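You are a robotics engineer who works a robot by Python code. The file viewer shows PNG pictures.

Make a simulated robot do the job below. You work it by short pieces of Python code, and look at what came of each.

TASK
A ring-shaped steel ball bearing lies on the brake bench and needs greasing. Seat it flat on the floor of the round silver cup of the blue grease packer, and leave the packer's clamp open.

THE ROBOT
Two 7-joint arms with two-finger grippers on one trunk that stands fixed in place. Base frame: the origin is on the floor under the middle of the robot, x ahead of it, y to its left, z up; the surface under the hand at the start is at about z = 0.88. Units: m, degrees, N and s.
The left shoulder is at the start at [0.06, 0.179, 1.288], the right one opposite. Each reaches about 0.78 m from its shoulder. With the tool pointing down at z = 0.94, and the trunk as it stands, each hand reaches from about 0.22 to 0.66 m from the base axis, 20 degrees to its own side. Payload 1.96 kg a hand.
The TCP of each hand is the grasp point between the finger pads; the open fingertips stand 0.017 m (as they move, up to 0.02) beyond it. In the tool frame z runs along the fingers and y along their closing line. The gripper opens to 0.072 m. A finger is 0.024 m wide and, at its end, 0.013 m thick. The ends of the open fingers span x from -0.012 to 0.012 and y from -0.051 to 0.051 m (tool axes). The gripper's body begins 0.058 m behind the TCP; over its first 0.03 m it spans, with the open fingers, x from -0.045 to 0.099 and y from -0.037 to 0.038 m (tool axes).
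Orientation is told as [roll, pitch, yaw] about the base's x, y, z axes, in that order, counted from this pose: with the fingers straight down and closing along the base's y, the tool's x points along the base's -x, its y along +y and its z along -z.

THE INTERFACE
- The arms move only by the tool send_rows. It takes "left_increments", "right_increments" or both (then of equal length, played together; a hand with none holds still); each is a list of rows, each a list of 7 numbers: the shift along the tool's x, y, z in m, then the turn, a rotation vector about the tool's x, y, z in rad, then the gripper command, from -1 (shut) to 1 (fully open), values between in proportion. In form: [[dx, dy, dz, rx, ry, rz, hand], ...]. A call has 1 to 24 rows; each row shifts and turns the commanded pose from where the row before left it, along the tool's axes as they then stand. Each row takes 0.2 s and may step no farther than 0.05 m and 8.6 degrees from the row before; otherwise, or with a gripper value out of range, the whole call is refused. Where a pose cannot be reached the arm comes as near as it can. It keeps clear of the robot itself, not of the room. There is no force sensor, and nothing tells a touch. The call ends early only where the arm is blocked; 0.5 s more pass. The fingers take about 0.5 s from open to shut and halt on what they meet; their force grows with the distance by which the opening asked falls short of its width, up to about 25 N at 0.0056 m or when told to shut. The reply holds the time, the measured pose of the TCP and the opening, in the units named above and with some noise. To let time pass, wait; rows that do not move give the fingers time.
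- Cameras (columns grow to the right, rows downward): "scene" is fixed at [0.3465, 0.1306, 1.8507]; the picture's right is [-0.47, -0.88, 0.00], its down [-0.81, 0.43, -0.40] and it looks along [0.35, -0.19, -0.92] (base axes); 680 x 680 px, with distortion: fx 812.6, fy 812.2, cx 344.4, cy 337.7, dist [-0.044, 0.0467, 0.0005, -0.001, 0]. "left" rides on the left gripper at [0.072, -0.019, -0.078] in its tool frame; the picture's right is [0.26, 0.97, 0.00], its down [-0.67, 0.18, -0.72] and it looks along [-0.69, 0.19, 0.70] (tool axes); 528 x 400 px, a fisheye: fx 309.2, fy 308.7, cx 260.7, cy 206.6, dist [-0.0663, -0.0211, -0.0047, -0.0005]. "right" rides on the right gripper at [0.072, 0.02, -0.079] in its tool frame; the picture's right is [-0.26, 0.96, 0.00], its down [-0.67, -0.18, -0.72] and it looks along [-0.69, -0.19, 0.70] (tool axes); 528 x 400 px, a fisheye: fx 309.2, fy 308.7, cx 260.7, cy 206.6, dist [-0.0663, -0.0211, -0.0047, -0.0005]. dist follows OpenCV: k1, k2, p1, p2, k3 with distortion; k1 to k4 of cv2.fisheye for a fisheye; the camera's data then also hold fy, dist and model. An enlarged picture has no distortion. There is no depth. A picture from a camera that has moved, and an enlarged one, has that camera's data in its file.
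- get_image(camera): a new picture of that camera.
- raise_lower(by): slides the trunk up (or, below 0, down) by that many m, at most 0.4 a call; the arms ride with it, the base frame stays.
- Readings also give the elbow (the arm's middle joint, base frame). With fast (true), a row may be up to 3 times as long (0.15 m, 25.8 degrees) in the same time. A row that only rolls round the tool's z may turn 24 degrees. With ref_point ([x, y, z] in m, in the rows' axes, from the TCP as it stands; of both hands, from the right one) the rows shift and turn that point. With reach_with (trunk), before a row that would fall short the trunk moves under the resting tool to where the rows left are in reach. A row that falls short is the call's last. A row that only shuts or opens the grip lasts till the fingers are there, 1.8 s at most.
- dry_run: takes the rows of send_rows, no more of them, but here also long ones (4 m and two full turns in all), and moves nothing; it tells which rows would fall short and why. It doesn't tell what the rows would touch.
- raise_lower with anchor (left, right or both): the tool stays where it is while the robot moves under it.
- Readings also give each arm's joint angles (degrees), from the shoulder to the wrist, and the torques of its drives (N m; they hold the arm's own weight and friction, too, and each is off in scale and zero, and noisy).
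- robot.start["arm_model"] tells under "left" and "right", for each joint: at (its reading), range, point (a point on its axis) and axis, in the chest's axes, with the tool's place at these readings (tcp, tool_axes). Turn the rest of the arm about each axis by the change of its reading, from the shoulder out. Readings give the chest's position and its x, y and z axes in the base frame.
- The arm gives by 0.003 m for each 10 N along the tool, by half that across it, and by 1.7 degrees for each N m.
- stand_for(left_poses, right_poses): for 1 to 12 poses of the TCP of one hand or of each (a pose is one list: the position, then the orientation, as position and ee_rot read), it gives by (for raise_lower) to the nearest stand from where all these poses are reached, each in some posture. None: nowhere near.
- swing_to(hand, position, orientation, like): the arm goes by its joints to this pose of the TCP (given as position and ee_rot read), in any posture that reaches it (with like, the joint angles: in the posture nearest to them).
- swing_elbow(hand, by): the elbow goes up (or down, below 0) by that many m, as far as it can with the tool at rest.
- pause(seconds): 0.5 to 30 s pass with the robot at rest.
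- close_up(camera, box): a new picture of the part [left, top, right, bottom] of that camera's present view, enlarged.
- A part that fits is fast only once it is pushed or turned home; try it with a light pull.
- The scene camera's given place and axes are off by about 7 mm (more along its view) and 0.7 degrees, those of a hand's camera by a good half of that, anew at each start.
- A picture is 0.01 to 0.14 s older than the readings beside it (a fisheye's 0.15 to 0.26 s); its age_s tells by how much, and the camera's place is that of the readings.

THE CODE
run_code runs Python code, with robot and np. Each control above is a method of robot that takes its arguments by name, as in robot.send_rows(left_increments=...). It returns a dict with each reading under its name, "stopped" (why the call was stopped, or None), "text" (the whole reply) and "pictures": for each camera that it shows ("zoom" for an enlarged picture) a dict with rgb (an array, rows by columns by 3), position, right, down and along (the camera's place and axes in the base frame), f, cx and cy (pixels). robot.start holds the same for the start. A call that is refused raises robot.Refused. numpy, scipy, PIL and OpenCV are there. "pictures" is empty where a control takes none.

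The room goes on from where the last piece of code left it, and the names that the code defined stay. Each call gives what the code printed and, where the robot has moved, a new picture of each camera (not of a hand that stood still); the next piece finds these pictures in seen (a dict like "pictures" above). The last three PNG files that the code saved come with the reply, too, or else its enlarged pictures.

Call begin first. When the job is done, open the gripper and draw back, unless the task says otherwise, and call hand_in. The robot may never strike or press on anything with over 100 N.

Request:
begin()

```text
The code runs in /workdir/runs/start0.
clock: 0.0
left_position: [0.3489, 0.2012, 1.176]
left_ee_rot: [0.1, 0.0, 0.1]
left_grip_width: 0.0717
left_joint angles: [0.5, 1.1, -4.0, 133.1, 0.1, 45.8, -4.5]
left_joint torques: [0.25, -9.89, 0.77, -3.36, -0.04, 0.02, 0.01]
left_elbow: [0.0991, 0.1829, 1.5541]
right_position: [0.4164, -0.1856, 1.2091]
right_ee_rot: [0.0, 0.0, 0.0]
right_grip_width: 0.0718
right_joint angles: [1.3, 9.3, 0.1, 115.6, 0.0, 55.0, -1.2]
right_joint torques: [0.32, -8.88, 0.05, -5.18, -0.04, 0.06, -0.04]
right_elbow: [0.1362, -0.179, 1.5481]
trunk travel left (down, up): [-0.833, 0.157]
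chest position: [0.0018, 0.0012, 1.288]
chest axes: [[1.0, -0.0002, -0.0013], [0.0002, 1.0, 0.0], [0.0013, 0.0, 1.0]]
at 0 s; pictures: scene, right, left
```

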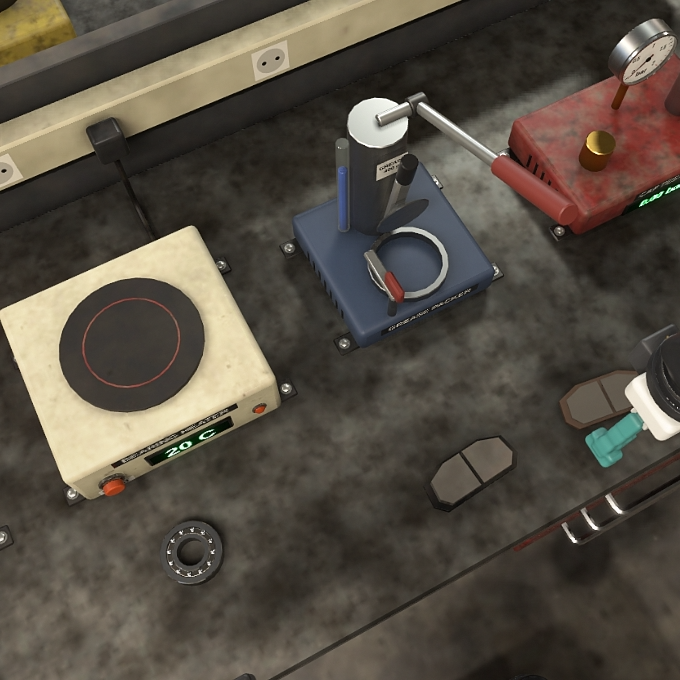

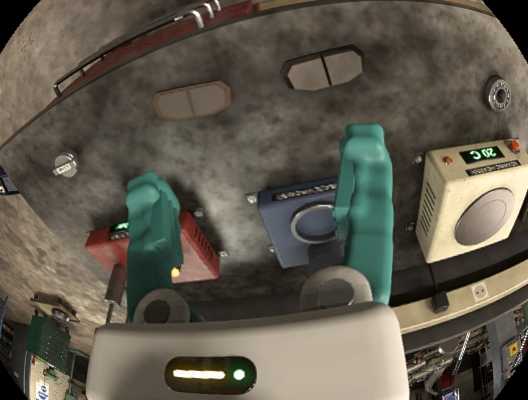

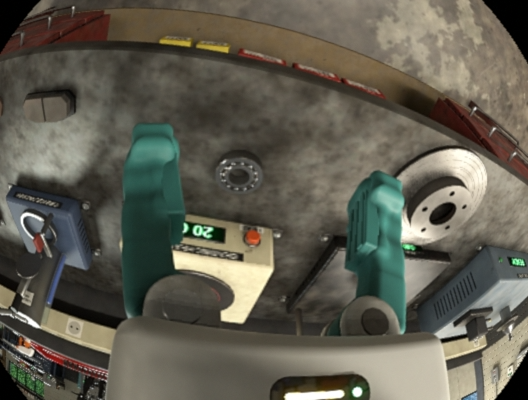

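```python
from PIL import Image
print(robot.start.keys())
for k,v in robot.start['pictures'].items():
    print(k,{a:b for a,b in v.items() if a!='rgb'})
r=robot.close_up(camera='scene',box=[300,120,500,320])
z1=r['pictures']['zoom']; Image.fromarray(z1['rgb']).save('z1.png')
print({a:b for a,b in z1.items() if a!='rgb'}, z1['rgb'].shape)
r=robot.close_up(camera='scene',box=[135,495,250,610])
z2=r['pictures']['zoom']; Image.fromarray(z2['rgb']).save('z2.png')
print({a:b for a,b in z2.items() if a!='rgb'})
r=robot.close_up(camera='left',box=[0,170,130,330])
z3=r['pictures']['zoom']; Image.fromarray(z3['rgb']).save('z3.png')
print(robot.start['arm_model'])
```

```text
dict_keys(['stopped', 'text', 'clock', 'left_position', 'left_ee_rot', 'left_grip_width', 'left_joint angles', 'left_joint torques', 'left_elbow', 'right_position', 'right_ee_rot', 'right_grip_width', 'right_joint angles', 'right_joint torques', 'right_elbow', 'trunk travel left (down, up)', 'chest position', 'chest axes', 'pictures', 'arm_model'])
scene {'position': array([0.3465, 0.1306, 1.8507]), 'right': array([-0.4704, -0.8825,  0.    ]), 'down': array([-0.8104,  0.4319, -0.3959]), 'along': array([ 0.3493, -0.1862, -0.9183]), 'f': 812.6, 'cx': 344.4, 'cy': 337.7, 'fy': 812.2, 'dist': array([-0.044 ,  0.0467,  0.0005, -0.001 ,  0.    ]), 'model': 'radial', 'age_s': 0.021}
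right {'position': array([ 0.3439, -0.1666,  1.2875]), 'right': array([0.2623, 0.965 , 0.0012]), 'down': array([ 0.6729, -0.1838,  0.7165]), 'along': array([ 0.6916, -0.1871, -0.6976]), 'f': 309.2, 'cx': 260.7, 'cy': 206.6, 'fy': 308.7, 'dist': array([-0.0663, -0.0211, -0.0047, -0.0005]), 'model': 'fisheye', 'age_s': 0.189}
left {'position': array([0.2766, 0.1832, 1.2537]), 'right': array([-0.2621,  0.9651,  0.0015]), 'down': array([0.675 , 0.1822, 0.7149]), 'along': array([ 0.6897,  0.1884, -0.6992]), 'f': 309.2, 'cx': 260.7, 'cy': 206.6, 'fy': 308.7, 'dist': array([-0.0663, -0.0211, -0.0047, -0.0005]), 'model': 'fisheye', 'age_s': 0.183}
{'position': array([0.3465, 0.1306, 1.8507]), 'right': array([-0.4704, -0.8825,  0.    ]), 'down': array([-0.8104,  0.4319, -0.3959]), 'along': array([ 0.3493, -0.1862, -0.9183]), 'f': 2746.2, 'cx': 150.7, 'cy': 739.7, 'age_s': 0.021} (680, 680, 3)
{'position': array([0.3465, 0.1306, 1.8507]), 'right': array([-0.4704, -0.8825,  0.    ]), 'down': array([-0.8104,  0.4319, -0.3959]), 'along': array([ 0.3493, -0.1862, -0.9183]), 'f': 4753.2, 'cx': 1231.9, 'cy': -922.1, 'age_s': 0.021}
{'left': {'at': [0.45, 1.1, -3.99, 133.13, 0.1, 45.77, -4.52], 'range': [[-129.0, 129.0], [-18.0, 155.0], [-147.0, 147.0], [2.0, 147.0], [-164.0, 164.0], [-115.0, 55.0], [-172.0, 172.0]], 'point': [[0.0585, 0.1785, -0.0995], [0.0584, 0.1785, 0.0005], [0.0598, 0.1785, 0.0814], [0.0976, 0.1812, 0.2697], [0.1933, 0.1887, 0.2248], [0.3456, 0.2007, 0.0765], [0.3457, 0.2007, 0.0065]], 'axis': [[-0.0013, 0.0, 1.0], [-0.0079, 1.0, 0.0], [-0.0179, -0.0001, -0.9998], [-0.0774, 0.997, 0.0013], [-0.7153, -0.0564, 0.6965], [-0.0787, 0.9969, 0.0], [-0.0015, -0.0001, 1.0]], 'slides': [False, False, False, False, False, False, False], 'tcp': [0.3459, 0.2007, -0.1115], 'tool_axes':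 [[-1.0, 0.0002, -0.0015], [0.0002, 1.0, 0.0001], [0.0015, 0.0001, -1.0]]}, 'right': {'at': [1.3, 9.26, 0.05, 115.57, 0.0, 54.99, -1.23], 'range': [[-129.0, 129.0], [-18.0, 155.0], [-147.0, 147.0], [2.0, 147.0], [-164.0, 164.0], [-115.0, 55.0], [-172.0, 172.0]], 'point': [[0.0585, -0.1786, -0.0995], [0.0584, -0.1786, 0.0005], [0.0713, -0.1789, 0.0804], [0.1356, -0.1803, 0.2614], [0.2375, -0.1825, 0.2327], [0.4124, -0.1863, 0.1113], [0.4127, -0.1863, 0.0413]], 'axis': [[0.0013, 0.0, -1.0], [0.0226, 0.9997, 0.0001], [0.1596, -0.0037, 0.9872], [0.0218, 0.9998, 0.0002], [0.8214, -0.0178, -0.5701], [0.0217, 0.9998, 0.0002], [0.0044, 0.0001, -1.0]], 'slides': [False, False, False, False, False, False, False], 'tcp': [0.4132, -0.1863, -0.0767], 'tool_axes': [[-1.0, 0.0002, -0.0044], [0.0002, 1.0, 0.0001], [0.0044, 0.0001, -1.0]]}}
at 0 s; pictures: z1.png, z2.png, z3.png
```

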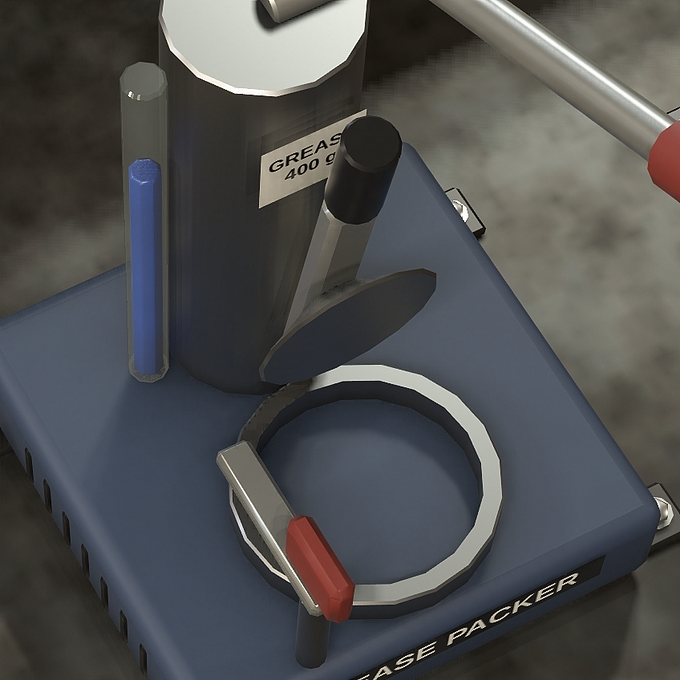

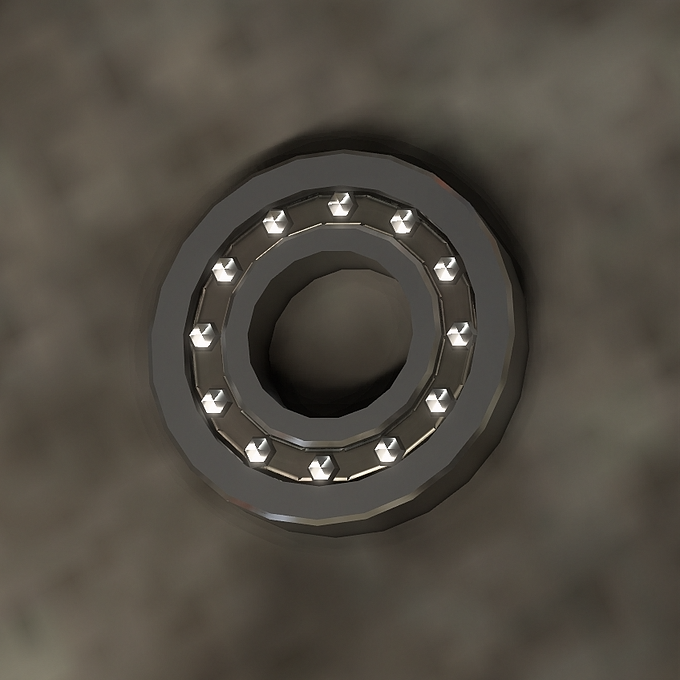

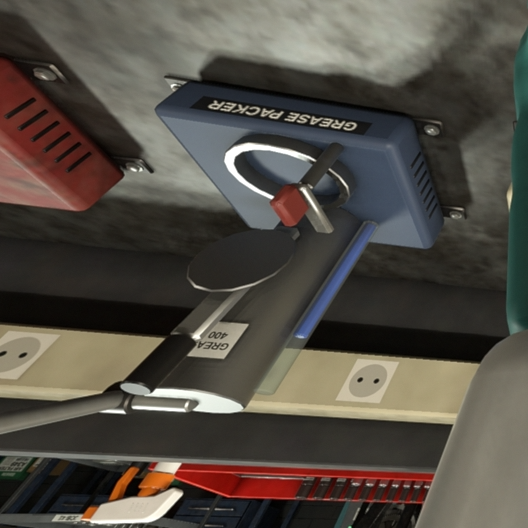

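```python
import cv2
from scipy.spatial.transform import Rotation as Rot
np.set_printoptions(precision=4,suppress=True)
def ray(c,u,v):
    m=c.get('model')
    fy=c.get('fy',c['f'])
    K=np.array([[c['f'],0,c['cx']],[0,fy,c['cy']],[0,0,1.]])
    p=np.array([[[u,v]]],float)
    if m=='fisheye': x,y=cv2.fisheye.undistortPoints(p,K,np.array(c['dist'],float))[0,0]
    elif m=='radial': x,y=cv2.undistortPoints(p,K,np.array(c['dist'],float))[0,0]
    else: x,y=(u-c['cx'])/c['f'],(v-c['cy'])/fy
    d=x*np.array(c['right'])+y*np.array(c['down'])+np.array(c['along'])
    return np.array(c['position']),d/np.linalg.norm(d)
def onz(c,u,v,z):
    o,d=ray(c,u,v); return o+d*(z-o[2])/d[2]
def proj(c,P):
    P=np.atleast_2d(P)-np.array(c['position'])
    X=np.stack([P@c['right'],P@c['down'],P@c['along']],1)
    m=c.get('model'); fy=c.get('fy',c['f'])
    K=np.array([[c['f'],0,c['cx']],[0,fy,c['cy']],[0,0,1.]])
    if m=='fisheye': return cv2.fisheye.projectPoints(X[None].copy(),np.zeros(3),np.zeros(3),K,np.array(c['dist'],float))[0][0]
    if m=='radial': return cv2.projectPoints(X,np.zeros(3),np.zeros(3),K,np.array(c['dist'],float))[0][:,0]
    return np.stack([X[:,0]/X[:,2]*c['f']+c['cx'],X[:,1]/X[:,2]*fy+c['cy']],1)
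def tri(*obs):
    A=np.zeros((3,3));b=np.zeros(3);R=[]
    for c,u,v in obs:
        o,d=ray(c,u,v);M=np.eye(3)-np.outer(d,d);A+=M;b+=M@o;R.append((o,M))
    p=np.linalg.solve(A,b)
    return p,[round(float(np.linalg.norm(M@(p-o))),4) for o,M in R]
def zoom(cam,box,name):
    z=robot.close_up(camera=cam,box=box)['pictures']['zoom']; Image.fromarray(z['rgb']).save(name+'.png'); return z
z4=zoom('right',[250,160,370,280],'z4')
z5=zoom('left',[200,135,280,215],'z5')
z6=zoom('left',[10,195,80,265],'z6')
S=robot.start['pictures']
print('bearing',tri((S['scene'],191,551),(S['left'],238,175),(S['right'],499,93)))
print('cup',tri((z1,367,484),(z3,288,173)))
print('latch end',tri((z1,231,451),(z3,326,230)))
print('post base',tri((z1,311,657),(z3,336,148)))
print('black knob',tri((z1,372,145),(z3,137,387)))
print('red',tri((z1,320,560),(z3,286,208)))
```

```text
bearing (array([0.5644, 0.2214, 0.8947]), [0.0078, 0.0099, 0.0061])
cup (array([ 0.7479, -0.1645,  0.9496]), [0.009, 0.009])
latch end (array([ 0.7611, -0.1112,  0.9971]), [0.0101, 0.0101])
post base (array([ 0.697 , -0.1104,  0.9478]), [0.0104, 0.0104])
black knob (array([ 0.7696, -0.1624,  1.1362]), [0.0097, 0.0097])
red (array([ 0.7021, -0.1139,  1.0129]), [0.0094, 0.0094])
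at 0 s; pictures: z4.png, z5.png, z6.png
```

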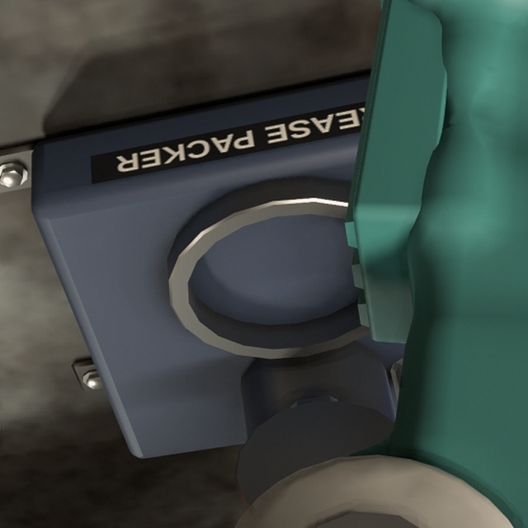

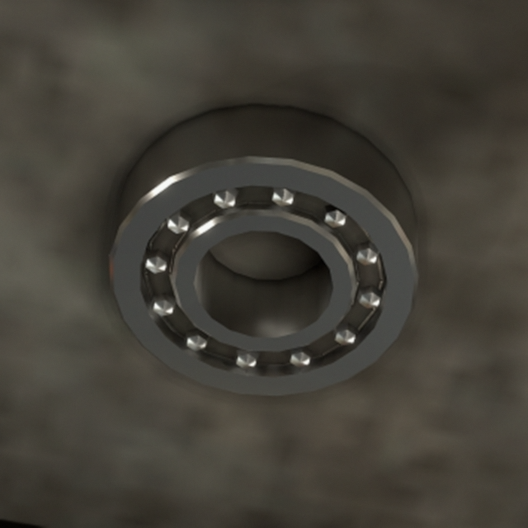

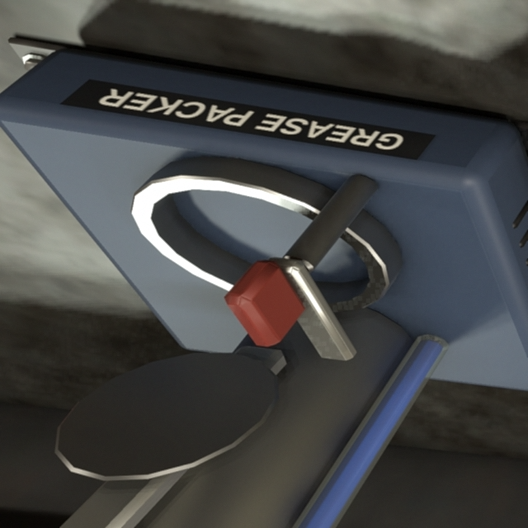

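```python
R0=np.diag([-1.,1,-1])
def Rm(rpy): return Rot.from_euler('xyz',rpy,degrees=True).as_matrix()@R0
def rpy(R): return Rot.from_matrix(R@R0.T).as_euler('xyz',degrees=True)
last=robot.start
G={'left':1.0,'right':1.0}
def pose(h,r=None):
    r=r or last
    return np.array(r[h+'_position'],float),Rm(r[h+'_ee_rot'])
def mkrows(p0,Ra,p1,Rb,g,step=0.03,ang=6,n=None):
    rv=Rot.from_matrix(Ra.T@Rb).as_rotvec()
    if n is None: n=max(1,int(np.ceil(np.linalg.norm(p1-p0)/step)),int(np.ceil(np.degrees(np.linalg.norm(rv))/ang)))
    rows=[];R=Ra.copy()
    for i in range(n):
        d=R.T@(p1-p0)/n
        rows.append([*map(float,d),*map(float,rv/n),float(g)])
        R=R@Rot.from_rotvec(rv/n).as_matrix()
    return rows
def show(h,r=None):
    r=r or last
    print(h,r[h+'_position'],r[h+'_ee_rot'],'w',r[h+'_grip_width'],'q',r[h+'_joint angles'],'tq',r[h+'_joint torques'],'chest',r['chest position'][2],'stopped',r['stopped'])
def send(h,rows,**k):
    global last
    for i in range(0,len(rows),24):
        last=robot.send_rows(**{h+'_increments':rows[i:i+24]},**k)
        if last['stopped']: print('STOP',last['stopped']); break
    return last
def goto(h,p,o=None,g=None,step=0.03,ang=6,quiet=False,**k):
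    p0,Ra=pose(h)
    Rb=Ra if o is None else (Rm(o) if np.ndim(o)==1 else o)
    if g is not None: G[h]=g
    send(h,mkrows(p0,Ra,np.array(p,float),Rb,G[h],step,ang),**k)
    if not quiet: show(h)
    return last
def dry(h,p,o):
    p0,Ra=pose(h); Rb=Rm(o) if np.ndim(o)==1 else o
    print(robot.dry_run(**{h+'_increments':mkrows(p0,Ra,np.array(p,float),Rb,G[h],n=12)})['text'])
for th in (20,25,30,35,40,45):
  for x in (0.73,0.745):
    print(th,x,robot.stand_for(right_poses=[[x,-0.19,0.97,0,-th,0]])['text'])
dry('left',[0.52,0.22,1.03],[0,0,0])
dry('right',[0.58,-0.2,1.13],[0,-10,0])
```

```text
20 0.73 by: None
20 0.745 by: None
25 0.73 by: None
25 0.745 by: None
30 0.73 by: None
30 0.745 by: None
35 0.73 by: None
35 0.745 by: None
40 0.73 by: -0.1
40 0.745 by: None
45 0.73 by: -0.2
45 0.745 by: -0.2
every row is in reach
every row is in reach
at 0 s; pictures: scene
```

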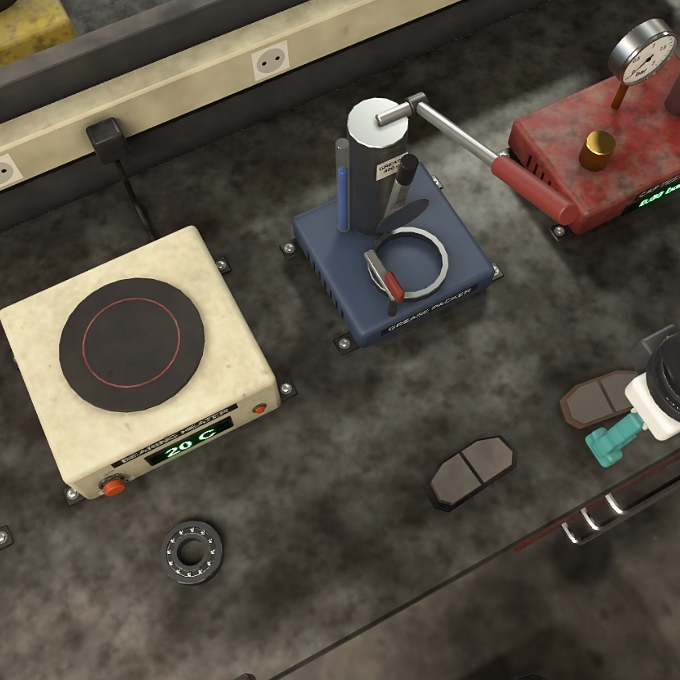

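```python
z7=zoom('right',[70,230,190,350],'z7')
z8=zoom('scene',[330,60,600,330],'z8')
for z in (1.1,1.15,1.2,1.25): print(z,onz(S['scene'],570,214,z),proj(S['right'],onz(S['scene'],570,214,z)),proj(S['left'],onz(S['scene'],570,214,z)))
```

```text
1.1 [ 0.6459 -0.3058  1.1   ] [[215.5313 283.6275]] [[-41.8963 233.3188]]
1.15 [ 0.626  -0.2767  1.15  ] [[230.172  311.4276]] [[-46.2198 251.1674]]
1.2 [ 0.606  -0.2476  1.2   ] [[250.2314 347.3333]] [[-48.8861 271.5132]]
1.25 [ 0.5861 -0.2186  1.25  ] [[277.7504 392.6557]] [[-48.5026 294.2024]]
at 0 s; pictures: z7.png, z8.png
```

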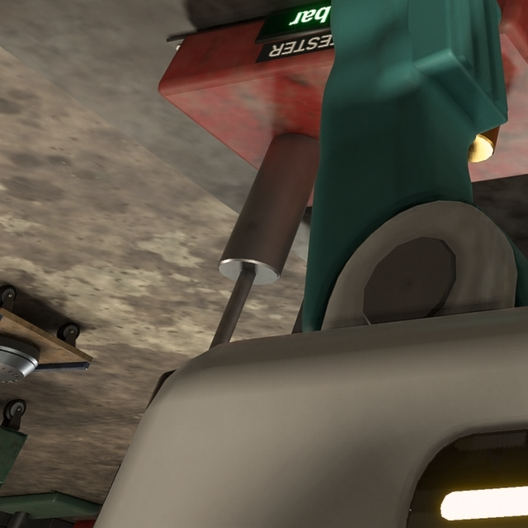

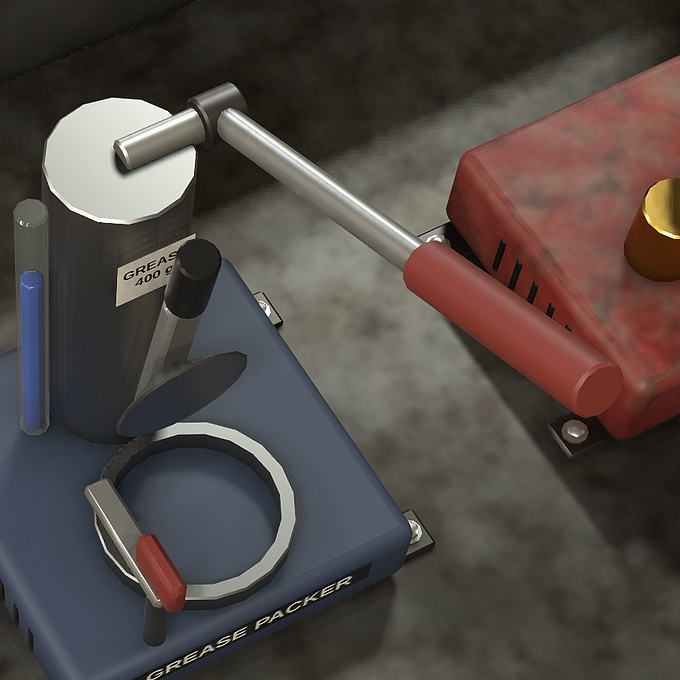

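```python
goto('right',[0.42,-0.16,1.05],[0,-5,0])
goto('left',[0.50,0.22,1.02],[0,0,0])
views={}
def snap(cam,name):
    c=robot.get_image(camera=cam)['pictures'][cam]; views[name]=c; return c
def zat(cam,c,P,half,name):
    u,v=proj(c,P)[0]
    W,H=(680,680) if cam=='scene' else (528,400)
    u=min(max(u,half),W-half);v=min(max(v,half),H-half)
    z=zoom(cam,[int(u-half),int(v-half),int(u-half)+2*half,int(v-half)+2*half],name); views[name]=z; return z
c=snap('left','L1'); zat('left',c,[0.564,0.221,0.895],65,'L1z')
c=snap('right','R1'); zat('right',c,[0.745,-0.165,0.98],70,'R1z')
```

```text
right [0.4244, -0.161, 1.0519] [-0.3, -5.0, -0.1] w 0.0718 q [-3.1, 31.2, 0.0, 121.2, -1.5, 22.6, 4.6] tq [0.47, -10.64, 0.0, -3.21, -0.07, -0.05, -0.04] chest 1.288 stopped None
left [0.4975, 0.2198, 1.0192] [0.1, 0.1, 0.1] w 0.0717 q [3.4, 48.6, -2.6, 95.4, 3.3, 36.2, -7.8] tq [0.26, -19.92, 0.83, -2.31, -0.04, -0.01, 0.03] chest 1.2873 stopped None
at 4 s; pictures: scene, right, left, L1z.png, R1z.png
```

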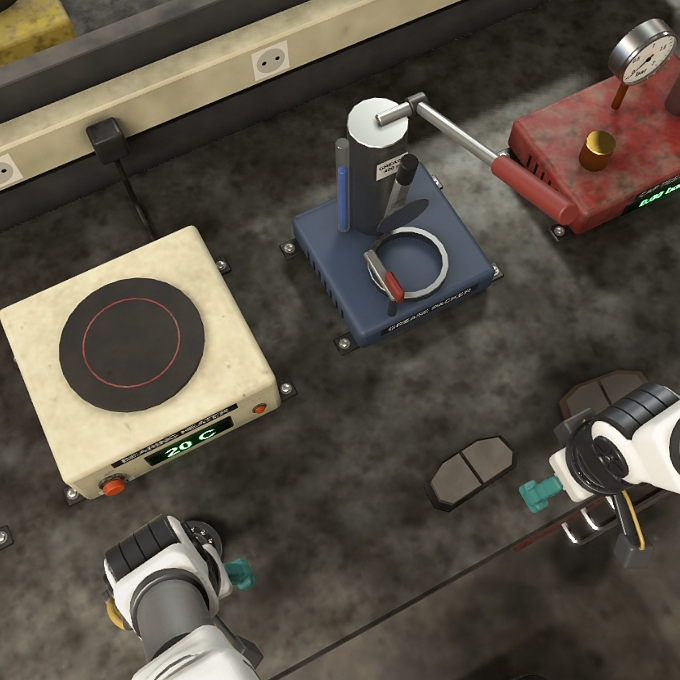

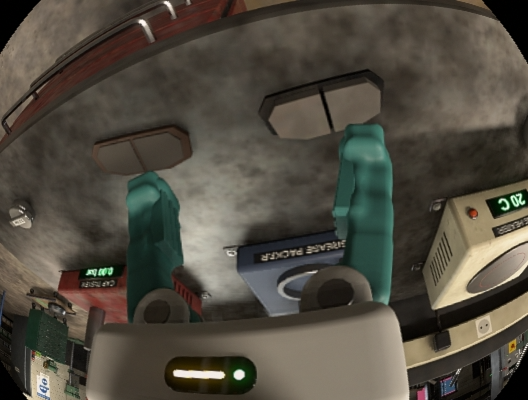

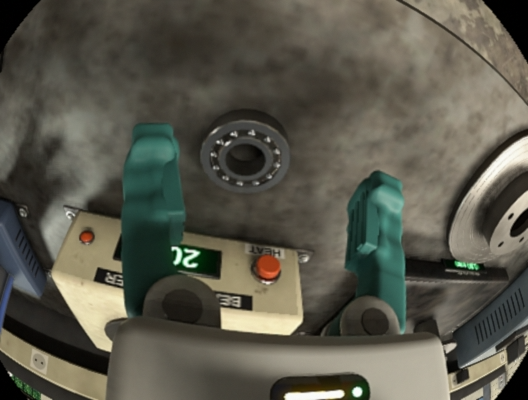

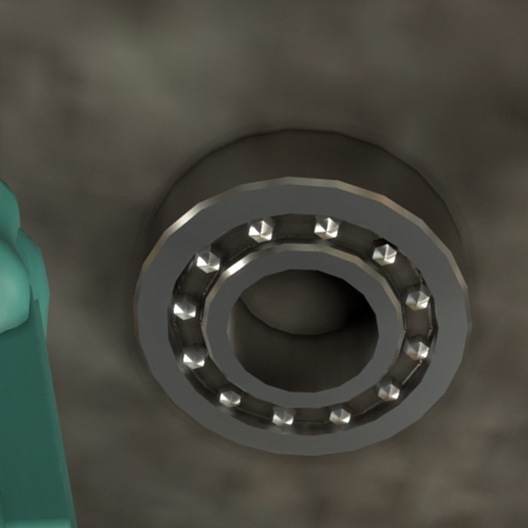

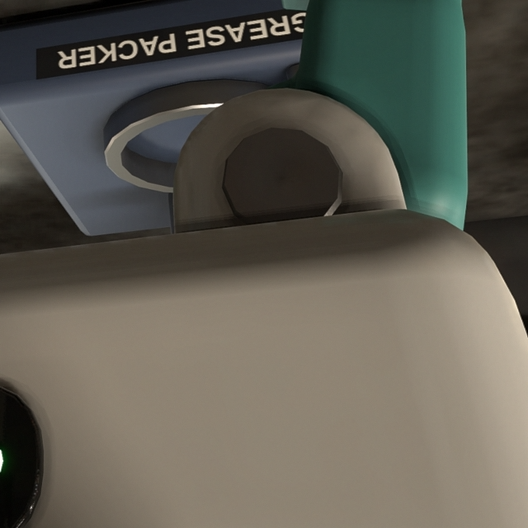

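```python
goto('left',[0.575,0.22,1.0],[0,0,0])
goto('right',[0.56,-0.10,1.07],[0,-30,0])
c=snap('left','L2'); zat('left',c,[0.564,0.221,0.895],75,'L2z')
c=snap('right','R2'); zat('right',c,[0.745,-0.165,0.97],65,'R2z')
```

```text
left [0.5754, 0.2194, 1.0029] [0.1, 0.0, 0.1] w 0.0717 q [3.0, 64.4, -2.7, 67.3, 3.2, 48.3, -6.3] tq [-0.05, -23.13, 0.61, -2.68, -0.04, 0.06, 0.0] chest 1.2872 stopped None
right [0.5556, -0.0975, 1.0696] [0.3, -30.1, 0.3] w 0.0718 q [-19.0, 40.6, -9.3, 105.4, -2.4, 4.7, 15.5] tq [0.59, -13.6, -0.9, -3.78, -0.07, -0.59, -0.02] chest 1.2872 stopped None
at 8 s; pictures: scene, right, left, L2z.png, R2z.png
```

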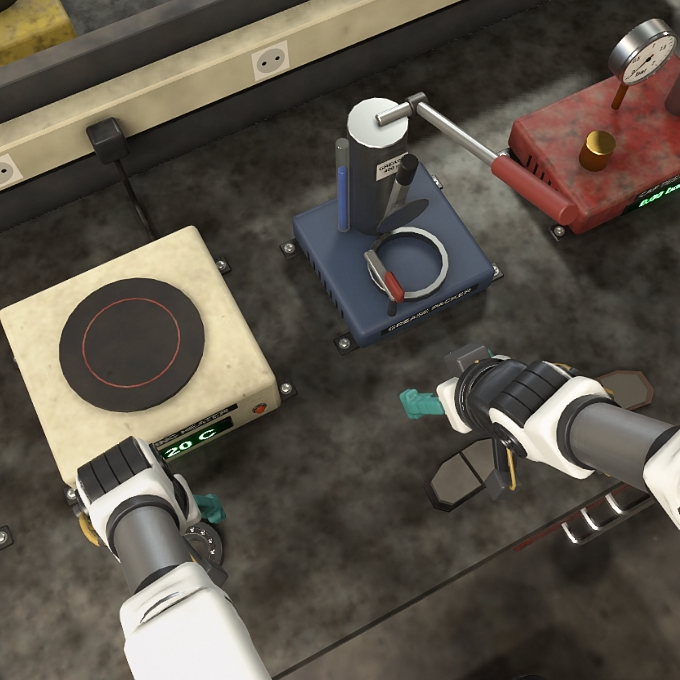

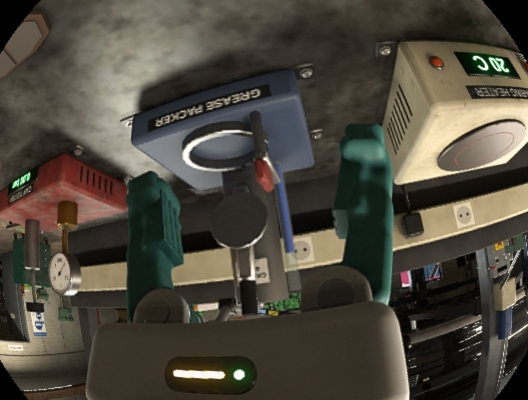

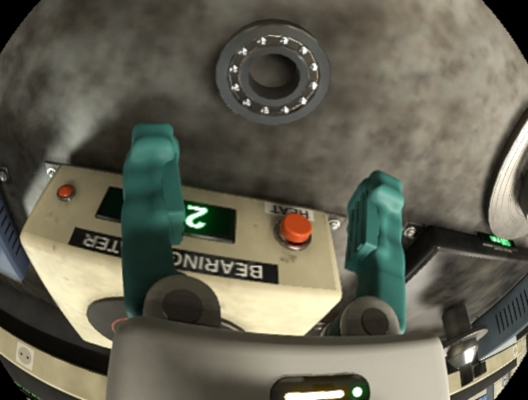

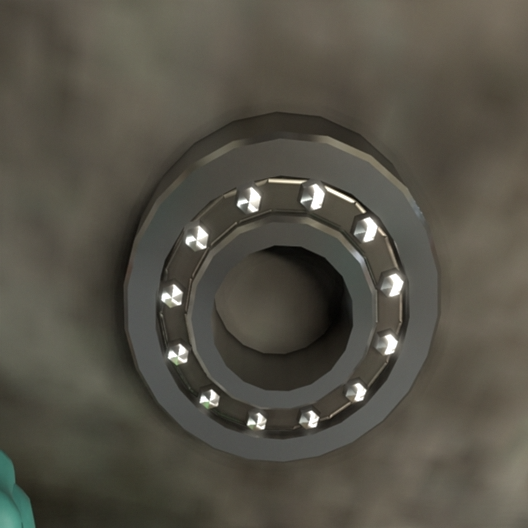

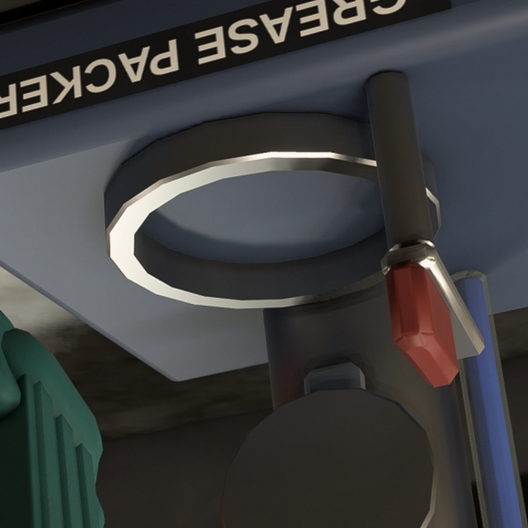

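```python
from scipy.optimize import least_squares
b0=[(225,198),(283,197),(336,217),(367,256),(370,299),(345,336),(300,358),(246,359),(197,342),(163,307),(156,264),(177,224)]
b1=[(260,230),(326,228),(384,253),(418,299),(418,349),(388,392),(339,415),(282,417),(230,398),(193,357),(184,309),(207,261)]
b2=[(248,199),(313,196),(365,230),(391,284),(386,343),(355,391),(309,418),(256,420),(209,398),(178,354),(172,295),(196,237)]
P=[]
for a,b,c in zip(b0,b1,b2):
    p,e=tri((z5,*a),(views['L1z'],*b),(views['L2z'],*c));P.append(p)
P=np.array(P);print(P.mean(0),np.linalg.norm(P-P.mean(0),axis=1).mean(),e)
zb=P.mean(0)[2]
def circ(c,pts,z):
    Q=np.array([onz(c,u,v,z) for u,v in pts])[:,:2]
    s=least_squares(lambda x:np.linalg.norm(Q-x[:2],axis=1)-x[2],[*Q.mean(0),0.03])
    return s.x,np.abs(s.fun).max()
for nm,c,b in (('0',z5,b0),('1',views['L1z'],b1),('2',views['L2z'],b2)):
    print(nm,[circ(c,b,z)[0] for z in (zb-0.005,zb,zb+0.005)])
print('OD',circ(views['L1z'],[(134,305),(471,320),(300,456),(300,177),(180,217),(420,218),(180,405),(420,412)],zb))
print('ID',circ(views['L1z'],[(230,330),(378,330),(305,269),(305,393)],zb))
print('OD',circ(views['L2z'],[(124,310),(440,300),(280,462),(290,133)],zb))
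print('ID',circ(views['L2z'],[(214,315),(353,315),(285,246),(282,390)],zb))
for z in (0.87,0.875,0.88,0.885): print(z,onz(views['L1z'],300,129,z),onz(views['L1z'],305,335,z))
print(onz(views['L1z'],300,177,zb),onz(views['L1z'],305,393,zb))
cupR0=[(169,285),(180,325),(215,350),(270,358),(330,348),(185,248),(235,212),(300,197)]
cupR2=[(108,240),(125,275),(180,300),(245,308),(320,302),(440,215),(300,151),(230,157),(160,180),(360,156)]
cupS=[(502,480),(485,550),(445,592),(385,605),(360,364),(425,374),(480,420),(290,384),(238,530)]
for z in (0.94,0.95,0.955,0.96,0.97): print(z,circ(z4,cupR0,z),circ(views['R2z'],cupR2,z),circ(z1,cupS,z))
```

```text
[0.5669 0.228  0.9049] 0.02480735004785044 [0.0018, 0.001, 0.0011]
0 [array([0.5719, 0.2306, 0.0254]), array([0.5677, 0.2299, 0.025 ]), array([0.5635, 0.2293, 0.0247])]
1 [array([0.5698, 0.228 , 0.0255]), array([0.5661, 0.2273, 0.0249]), array([0.5624, 0.2266, 0.0242])]
2 [array([0.5687, 0.2272, 0.0253]), array([0.5669, 0.2265, 0.0246]), array([0.5651, 0.2258, 0.0239])]
OD (array([0.5662, 0.2273, 0.0351]), np.float64(0.0011055900133233668))
ID (array([0.5672, 0.2279, 0.0158]), np.float64(0.00029616056982904176))
OD (array([0.5673, 0.2267, 0.0349]), np.float64(0.00010219877675843314))
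ID (array([0.5674, 0.2272, 0.0155]), np.float64(8.162627489320326e-05))
0.87 [0.5405 0.2195 0.87  ] [0.5934 0.233  0.87  ]
0.875 [0.538  0.2191 0.875 ] [0.5897 0.2323 0.875 ]
0.88 [0.5354 0.2187 0.88  ] [0.586  0.2316 0.88  ]
0.885 [0.5329 0.2183 0.885 ] [0.5823 0.2309 0.885 ]
[0.532  0.2188 0.9049] [0.5828 0.2317 0.9049]
0.94 (array([ 0.7627, -0.1732,  0.0515]), np.float64(0.0013602413009028147)) (array([ 0.7784, -0.173 ,  0.0542]), np.float64(0.0022592433372993492)) (array([ 0.7475, -0.175 ,  0.052 ]), np.float64(0.0013372322152939362))
0.95 (array([ 0.7506, -0.173 ,  0.05  ]), np.float64(0.001321097666268839)) (array([ 0.7584, -0.1672,  0.0509]), np.float64(0.002119611501918757)) (array([ 0.7431, -0.1717,  0.0514]), np.float64(0.0013225486510648823))
0.955 (array([ 0.7446, -0.1729,  0.0493]), np.float64(0.0013015258493993959)) (array([ 0.7484, -0.1643,  0.0492]), np.float64(0.0020497955839632043)) (array([ 0.7409, -0.17  ,  0.0512]), np.float64(0.0013152068686412555))
0.96 (array([ 0.7386, -0.1728,  0.0485]), np.float64(0.001281954031862667)) (array([ 0.7384, -0.1614,  0.0475]), np.float64(0.001979979666029502)) (array([ 0.7387, -0.1683,  0.0509]), np.float64(0.0013078650863293934))
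0.97 (array([ 0.7265, -0.1726,  0.0471]), np.float64(0.0012428103972773191)) (array([ 0.7184, -0.1555,  0.0442]), np.float64(0.0018403478307206234)) (array([ 0.7343, -0.165 ,  0.0503]), np.float64(0.001293181521907133))
at 8 s; pictures: none, as the robot has not moved
```

```python
goto('left',[0.46,0.24,1.08],[0,0,0])
goto('right',[0.52,-0.05,1.06],[0,-45,0])
dry('left',[0.47,0.16,1.06],[0,-55,-85])
```

```text
left [0.4627, 0.2398, 1.0761] [-0.5, -0.1, -0.5] w 0.0717 q [6.8, 35.0, -2.5, 106.7, 3.1, 38.2, -11.8] tq [-0.06, -16.97, 0.54, -2.84, -0.02, 0.03, 0.03] chest 1.2875 stopped None
right [0.5167, -0.0479, 1.0594] [-0.1, -44.7, -0.2] w 0.0718 q [-49.2, 44.8, -29.0, 118.3, 12.7, -18.4, 21.6] tq [0.73, -11.57, -2.88, -3.19, 0.01, -0.81, -0.01] chest 1.2875 stopped None
every row is in reach
at 11 s; pictures: scene, right, left
```

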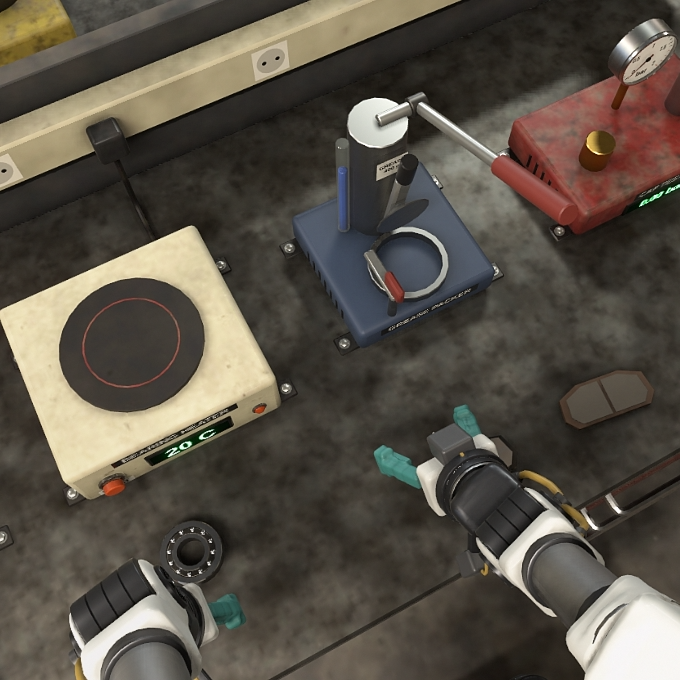

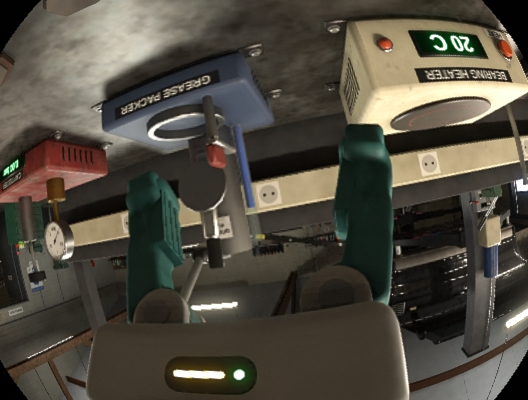

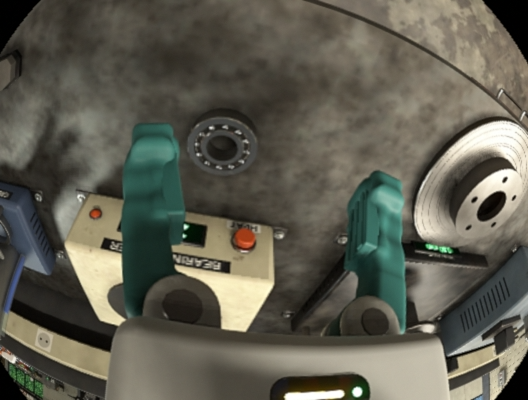

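```python
c=snap('right','R3'); zat('right',c,[0.745,-0.165,0.99],60,'R3z')
goto('left',[0.49,0.16,1.06],[0,-52,-85])
G['right']=-0.2
send('right',[[0,0,0,0,0,0,G['right']]]*2); show('right')
c=snap('left','L3'); pr=pose('right')[0]
zat('left',c,pr+[-0.05,0,0.01],90,'L3z'); zat('left',c,pr,36,'L3zz')
```

```text
left [0.4884, 0.159, 1.0619] [0.2, -51.7, -85.0] w 0.0717 q [54.6, 67.9, 48.8, 95.2, 5.8, 46.9, -112.6] tq [0.26, -17.73, 5.32, -0.5, 0.45, 0.42, 0.01] chest 1.2874 stopped None
right [0.5166, -0.0481, 1.0598] [0.3, -44.9, -0.5] w 0.0283 q [-48.7, 44.5, -28.7, 118.5, 12.4, -18.7, 21.8] tq [0.08, -11.5, -3.32, -3.0, 0.1, -0.72, -0.04] chest 1.2874 stopped None
at 17 s; pictures: scene, right, left, R3z.png, L3z.png, L3zz.png
```

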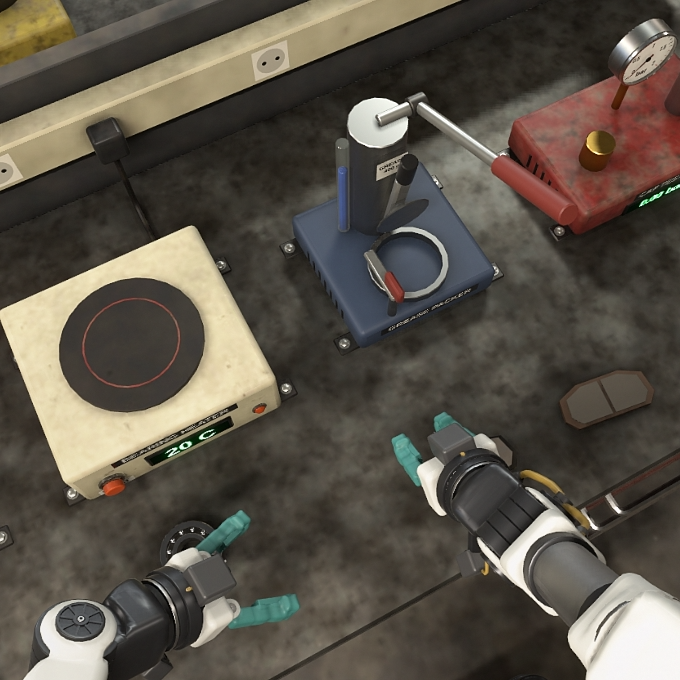

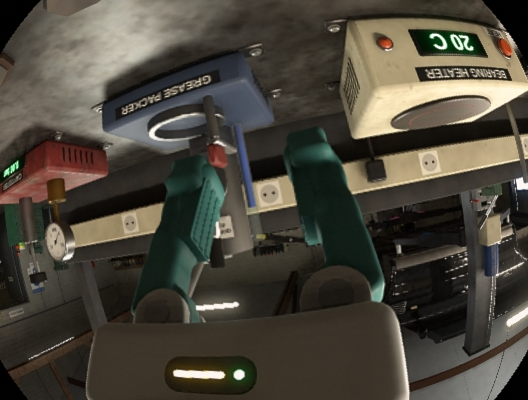

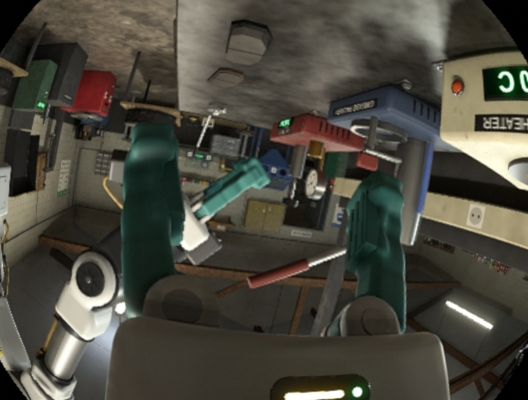

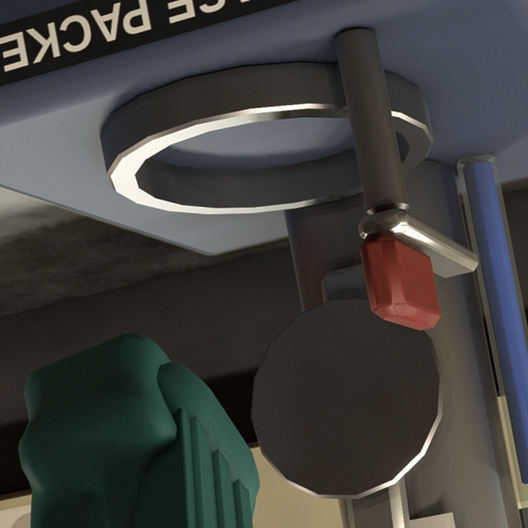

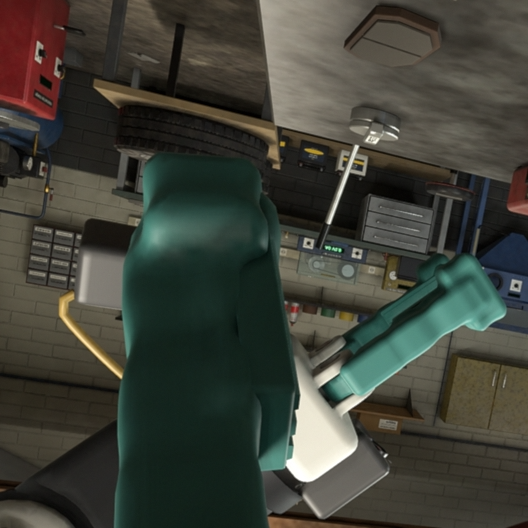

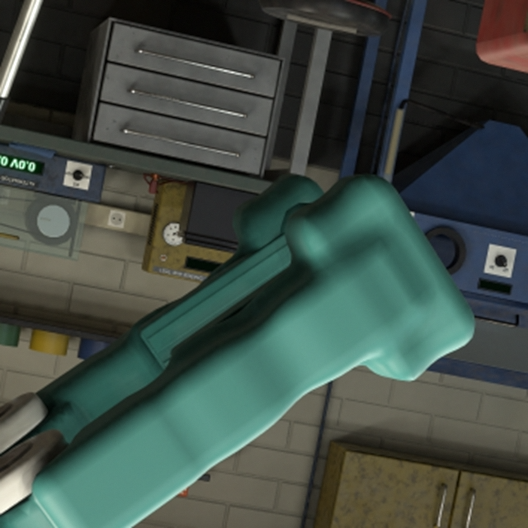

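```python
goto('left',[0.44,0.13,1.06],[0,-48,-95])
c=snap('left','L4'); pr=pose('right')[0]
zat('left',c,pr+[-0.055,0,0.01],95,'L4z')
p4,R4=pose('right')
send('right',[[0,0,0,0,0,np.radians(-22.5),G['right']]]*4); show('right')
c=snap('left','L5'); zat('left',c,pr+[-0.015,0,0.015],55,'L5z')
p5,R5=pose('right')
G['right']=-0.5
send('right',[[0,0,0,0,0,0,G['right']]]*2); show('right')
c=snap('left','L6'); zat('left',c,pr+[-0.015,0,0.015],55,'L6z')
p6,R6=pose('right')
```

```text
left [0.44, 0.1316, 1.0602] [0.0, -48.1, -95.3] w 0.0717 q [53.6, 62.9, 48.8, 104.4, 1.8, 46.1, -114.1] tq [0.01, -16.35, 5.06, -0.83, 0.42, 0.5, 0.02] chest 1.2873 stopped None
right [0.5192, -0.0481, 1.0619] [-44.9, 0.1, 89.9] w 0.0283 q [-65.7, 55.4, -47.9, 117.8, -21.4, -19.5, -21.4] tq [-0.07, -10.27, -5.59, -2.39, 0.2, -0.3, -0.1] chest 1.2874 stopped None
right [0.5198, -0.0478, 1.0602] [-44.9, 0.2, 89.9] w 0.0182 q [-65.8, 55.6, -47.9, 117.8, -21.1, -19.5, -21.4] tq [0.5, -10.77, -5.37, -2.53, 0.21, -0.27, 0.0] chest 1.2874 stopped None
at 20 s; pictures: scene, right, left, L4z.png, L5z.png, L6z.png
```

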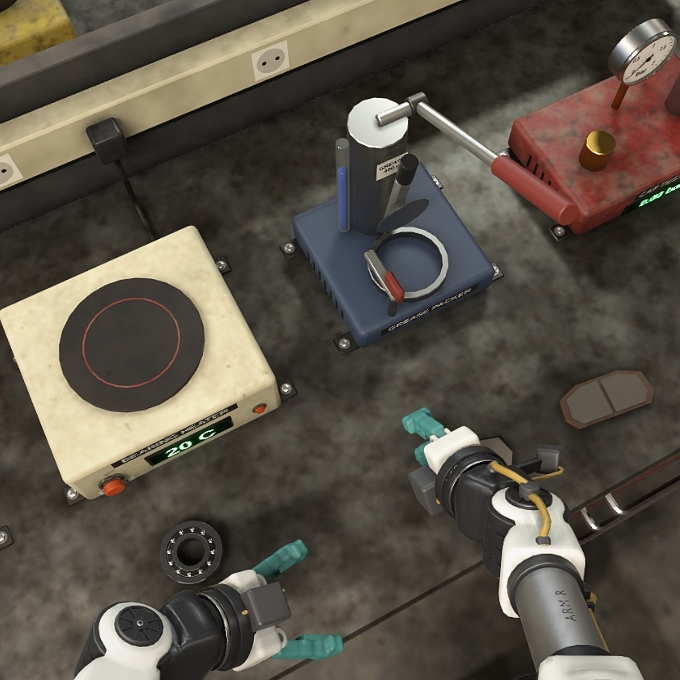

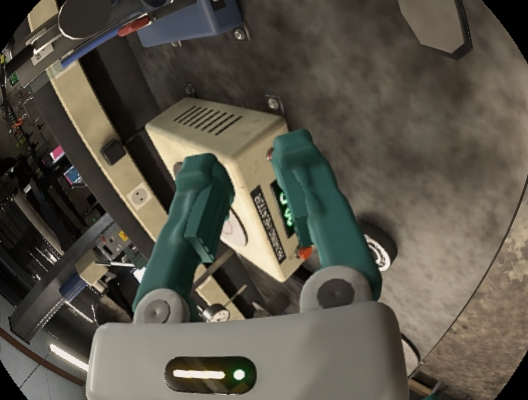

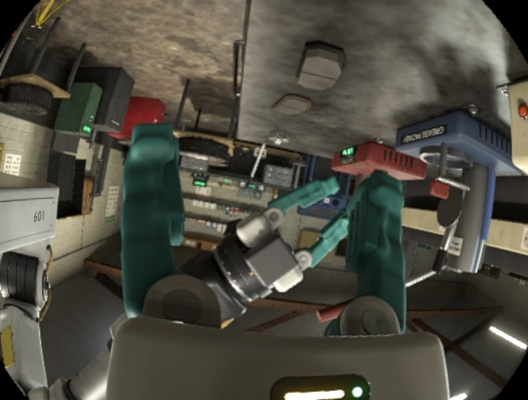

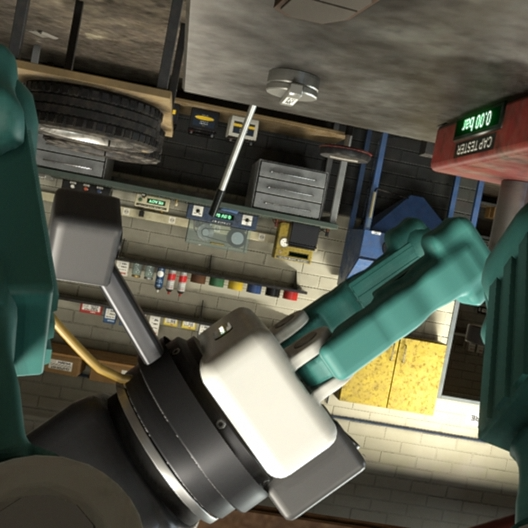

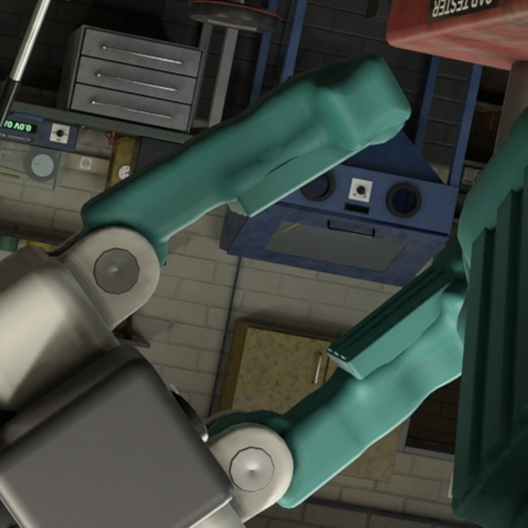

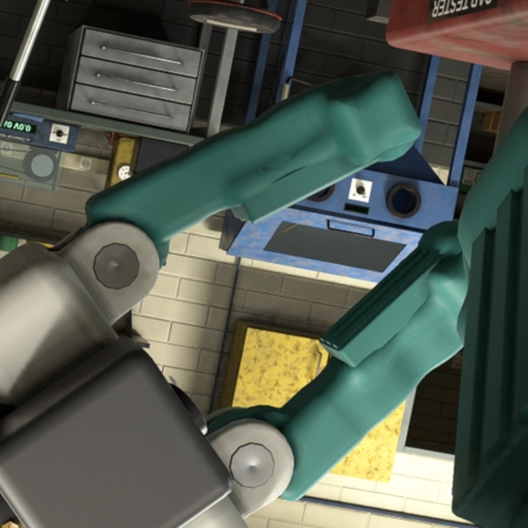

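```python
def ontool(c,u,v,p,R,ax,val):
    o,d=ray(c,u,v);o=R.T@(o-p);d=R.T@d
    return o+d*(val-o[ax])/d[ax]
c=views['L4z']
print('housing')
for uv in [(57,190),(118,196),(122,228),(105,285),(55,278)]:
    t=ontool(c,*uv,p4,R4,1,0.03);print(uv,t,'dz',(R4@t)[[0,2]])
print('finger')
for uv in [(458,218),(472,224),(488,250),(484,276),(430,232),(320,350),(340,385)]:
    t=ontool(c,*uv,p4,R4,1,0.02);print(uv,t,'dz',(R4@t)[[0,2]])
print('body')
for uv in [(240,307),(335,440),(365,465),(300,520),(130,385),(200,520)]:
    t=ontool(c,*uv,p4,R4,1,0.02);print(uv,t,'dz',(R4@t)[[0,2]])
c=views['L3zz']
print('finger zoom')
for uv in [(345,178),(368,174),(390,182),(474,315),(472,342),(415,380),(290,212),(360,365)]:
    t=ontool(c,*uv,p4,R4,1,0.02);print(uv,t,'dz',(R4@t)[[0,2]])
c=views['L6z']
print('profile .018')
for uv in [(395,72),(420,125),(405,152),(380,163),(252,222),(330,82),(90,200),(116,264),(252,464),(440,222),(420,240),(320,342),(465,235),(462,330)]:
    print(uv,ontool(c,*uv,p6,R6,0,-0.009))
print('lever end',tri((S['scene'],570,214),(views['L3'],249,283)))
print('lever red start',tri((S['scene'],498,166),(views['L3'],308,264)))
print('knob',tri((z1,372,145),(views['R3'],215,265)),tri((views['R3'],215,265),(z3,137,387)))
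print('post base',tri((views['R2z'],386,78),(views['R3z'],356,33),(z6,363,183)),tri((views['R2z'],386,78),(z1,311,657)))
print('latch end',tri((views['R2z'],478,350),(views['R3z'],470,268),(z6,342,355)),tri((views['R2z'],478,350),(z1,231,451)))
print('red top',tri((views['R2z'],425,362),(views['R3z'],405,315),(z6,252,315)))
print('lid top edge', tri((views['R3z'],352,497),(z6,72,470)), tri((views['R3z'],352,497),(z1,365,283)))
```

```text
housing
(57, 190) [ 0.0924  0.03   -0.0894] dz [-0.1284 -0.0018]
(118, 196) [ 0.0802  0.03   -0.0744] dz [-0.1092 -0.0038]
(122, 228) [ 0.071   0.03   -0.0792] dz [-0.106   0.0061]
(105, 285) [ 0.0588  0.03   -0.0941] dz [-0.1079  0.0253]
(55, 278) [ 0.0696  0.03   -0.106 ] dz [-0.1239  0.0261]
finger
(458, 218) [0.0098 0.02   0.0184] dz [ 0.0061 -0.0198]
(472, 224) [0.0052 0.02   0.0214] dz [ 0.0115 -0.0188]
(488, 250) [-0.0057  0.02    0.0213] dz [ 0.0192 -0.011 ]
(484, 276) [-0.0126  0.02    0.0152] dz [ 0.0197 -0.0018]
(430, 232) [0.0112 0.02   0.0074] dz [-0.0026 -0.0131]
(320, 350) [-0.0014  0.02   -0.0472] dz [-0.0323  0.0345]
(340, 385) [-0.0157  0.02   -0.0482] dz [-0.0228  0.0453]
body
(240, 307) [ 0.0268  0.02   -0.0619] dz [-0.0625  0.025 ]
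(335, 440) [-0.031   0.02   -0.0604] dz [-0.0206  0.0647]
(365, 465) [-0.0446  0.02   -0.0565] dz [-0.0082  0.0716]
(300, 520) [-0.0477  0.02   -0.0863] dz [-0.027   0.0948]
(130, 385) [ 0.0257  0.02   -0.1077] dz [-0.0942  0.0582]
(200, 520) [-0.0272  0.02   -0.1147] dz [-0.0616  0.1005]
finger zoom
(345, 178) [0.0084 0.02   0.0148] dz [ 0.0046 -0.0164]
(368, 174) [0.007  0.02   0.0181] dz [ 0.008  -0.0177]
(390, 182) [0.0041 0.02   0.0203] dz [ 0.0116 -0.0172]
(474, 315) [-0.0202  0.02    0.0205] dz [ 0.0289 -0.0002]
(472, 342) [-0.0235  0.02    0.018 ] dz [0.0295 0.0039]
(415, 380) [-0.0233  0.02    0.0073] dz [0.0218 0.0114]
(290, 212) [0.0088 0.02   0.0051] dz [-0.0025 -0.0097]
(360, 365) [-0.0165  0.02    0.0014] dz [0.0128 0.0107]
profile .018
(395, 72) [-0.009   0.0209  0.0214]
(420, 125) [-0.009   0.0089  0.0199]
(405, 152) [-0.009   0.006   0.0143]
(380, 163) [-0.009   0.007   0.0087]
(252, 222) [-0.009   0.0118 -0.0199]
(330, 82) [-0.009   0.0266  0.009 ]
(90, 200) [-0.009   0.034  -0.0449]
(116, 264) [-0.009   0.0203 -0.0476]
(252, 464) [-0.009  -0.0298 -0.0471]
(440, 222) [-0.009  -0.0102  0.0127]
(420, 240) [-0.009  -0.0109  0.0072]
(320, 342) [-0.009  -0.0167 -0.0216]
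(465, 235) [-0.009  -0.0154  0.0156]
(462, 330) [-0.009  -0.0316  0.0044]
lever end (array([ 0.5965, -0.2201,  1.2439]), [0.0081, 0.0081])
lever red start (array([ 0.6946, -0.2161,  1.1948]), [0.0089, 0.0089])
knob (array([ 0.7727, -0.1724,  1.1237]), [0.0035, 0.0035]) (array([ 0.813 , -0.1825,  1.128 ]), [0.0023, 0.0023])
post base (array([ 0.7344, -0.1252,  0.9222]), [0.0018, 0.0031, 0.0016]) (array([ 0.6906, -0.1177,  0.9496]), [0.0009, 0.0009])
latch end (array([ 0.7925, -0.1189,  0.9845]), [0.0016, 0.0033, 0.0021]) (array([ 0.7549, -0.1162,  0.9989]), [0.0032, 0.0032])
red top (array([ 0.73  , -0.1246,  1.0057]), [0.0012, 0.0033, 0.0037])
lid top edge (array([ 0.7841, -0.1758,  1.0544]), [0.001, 0.001]) (array([ 0.7651, -0.1711,  1.0549]), [0.0035, 0.0035])
at 20 s; pictures: none, as the robot has not moved
```

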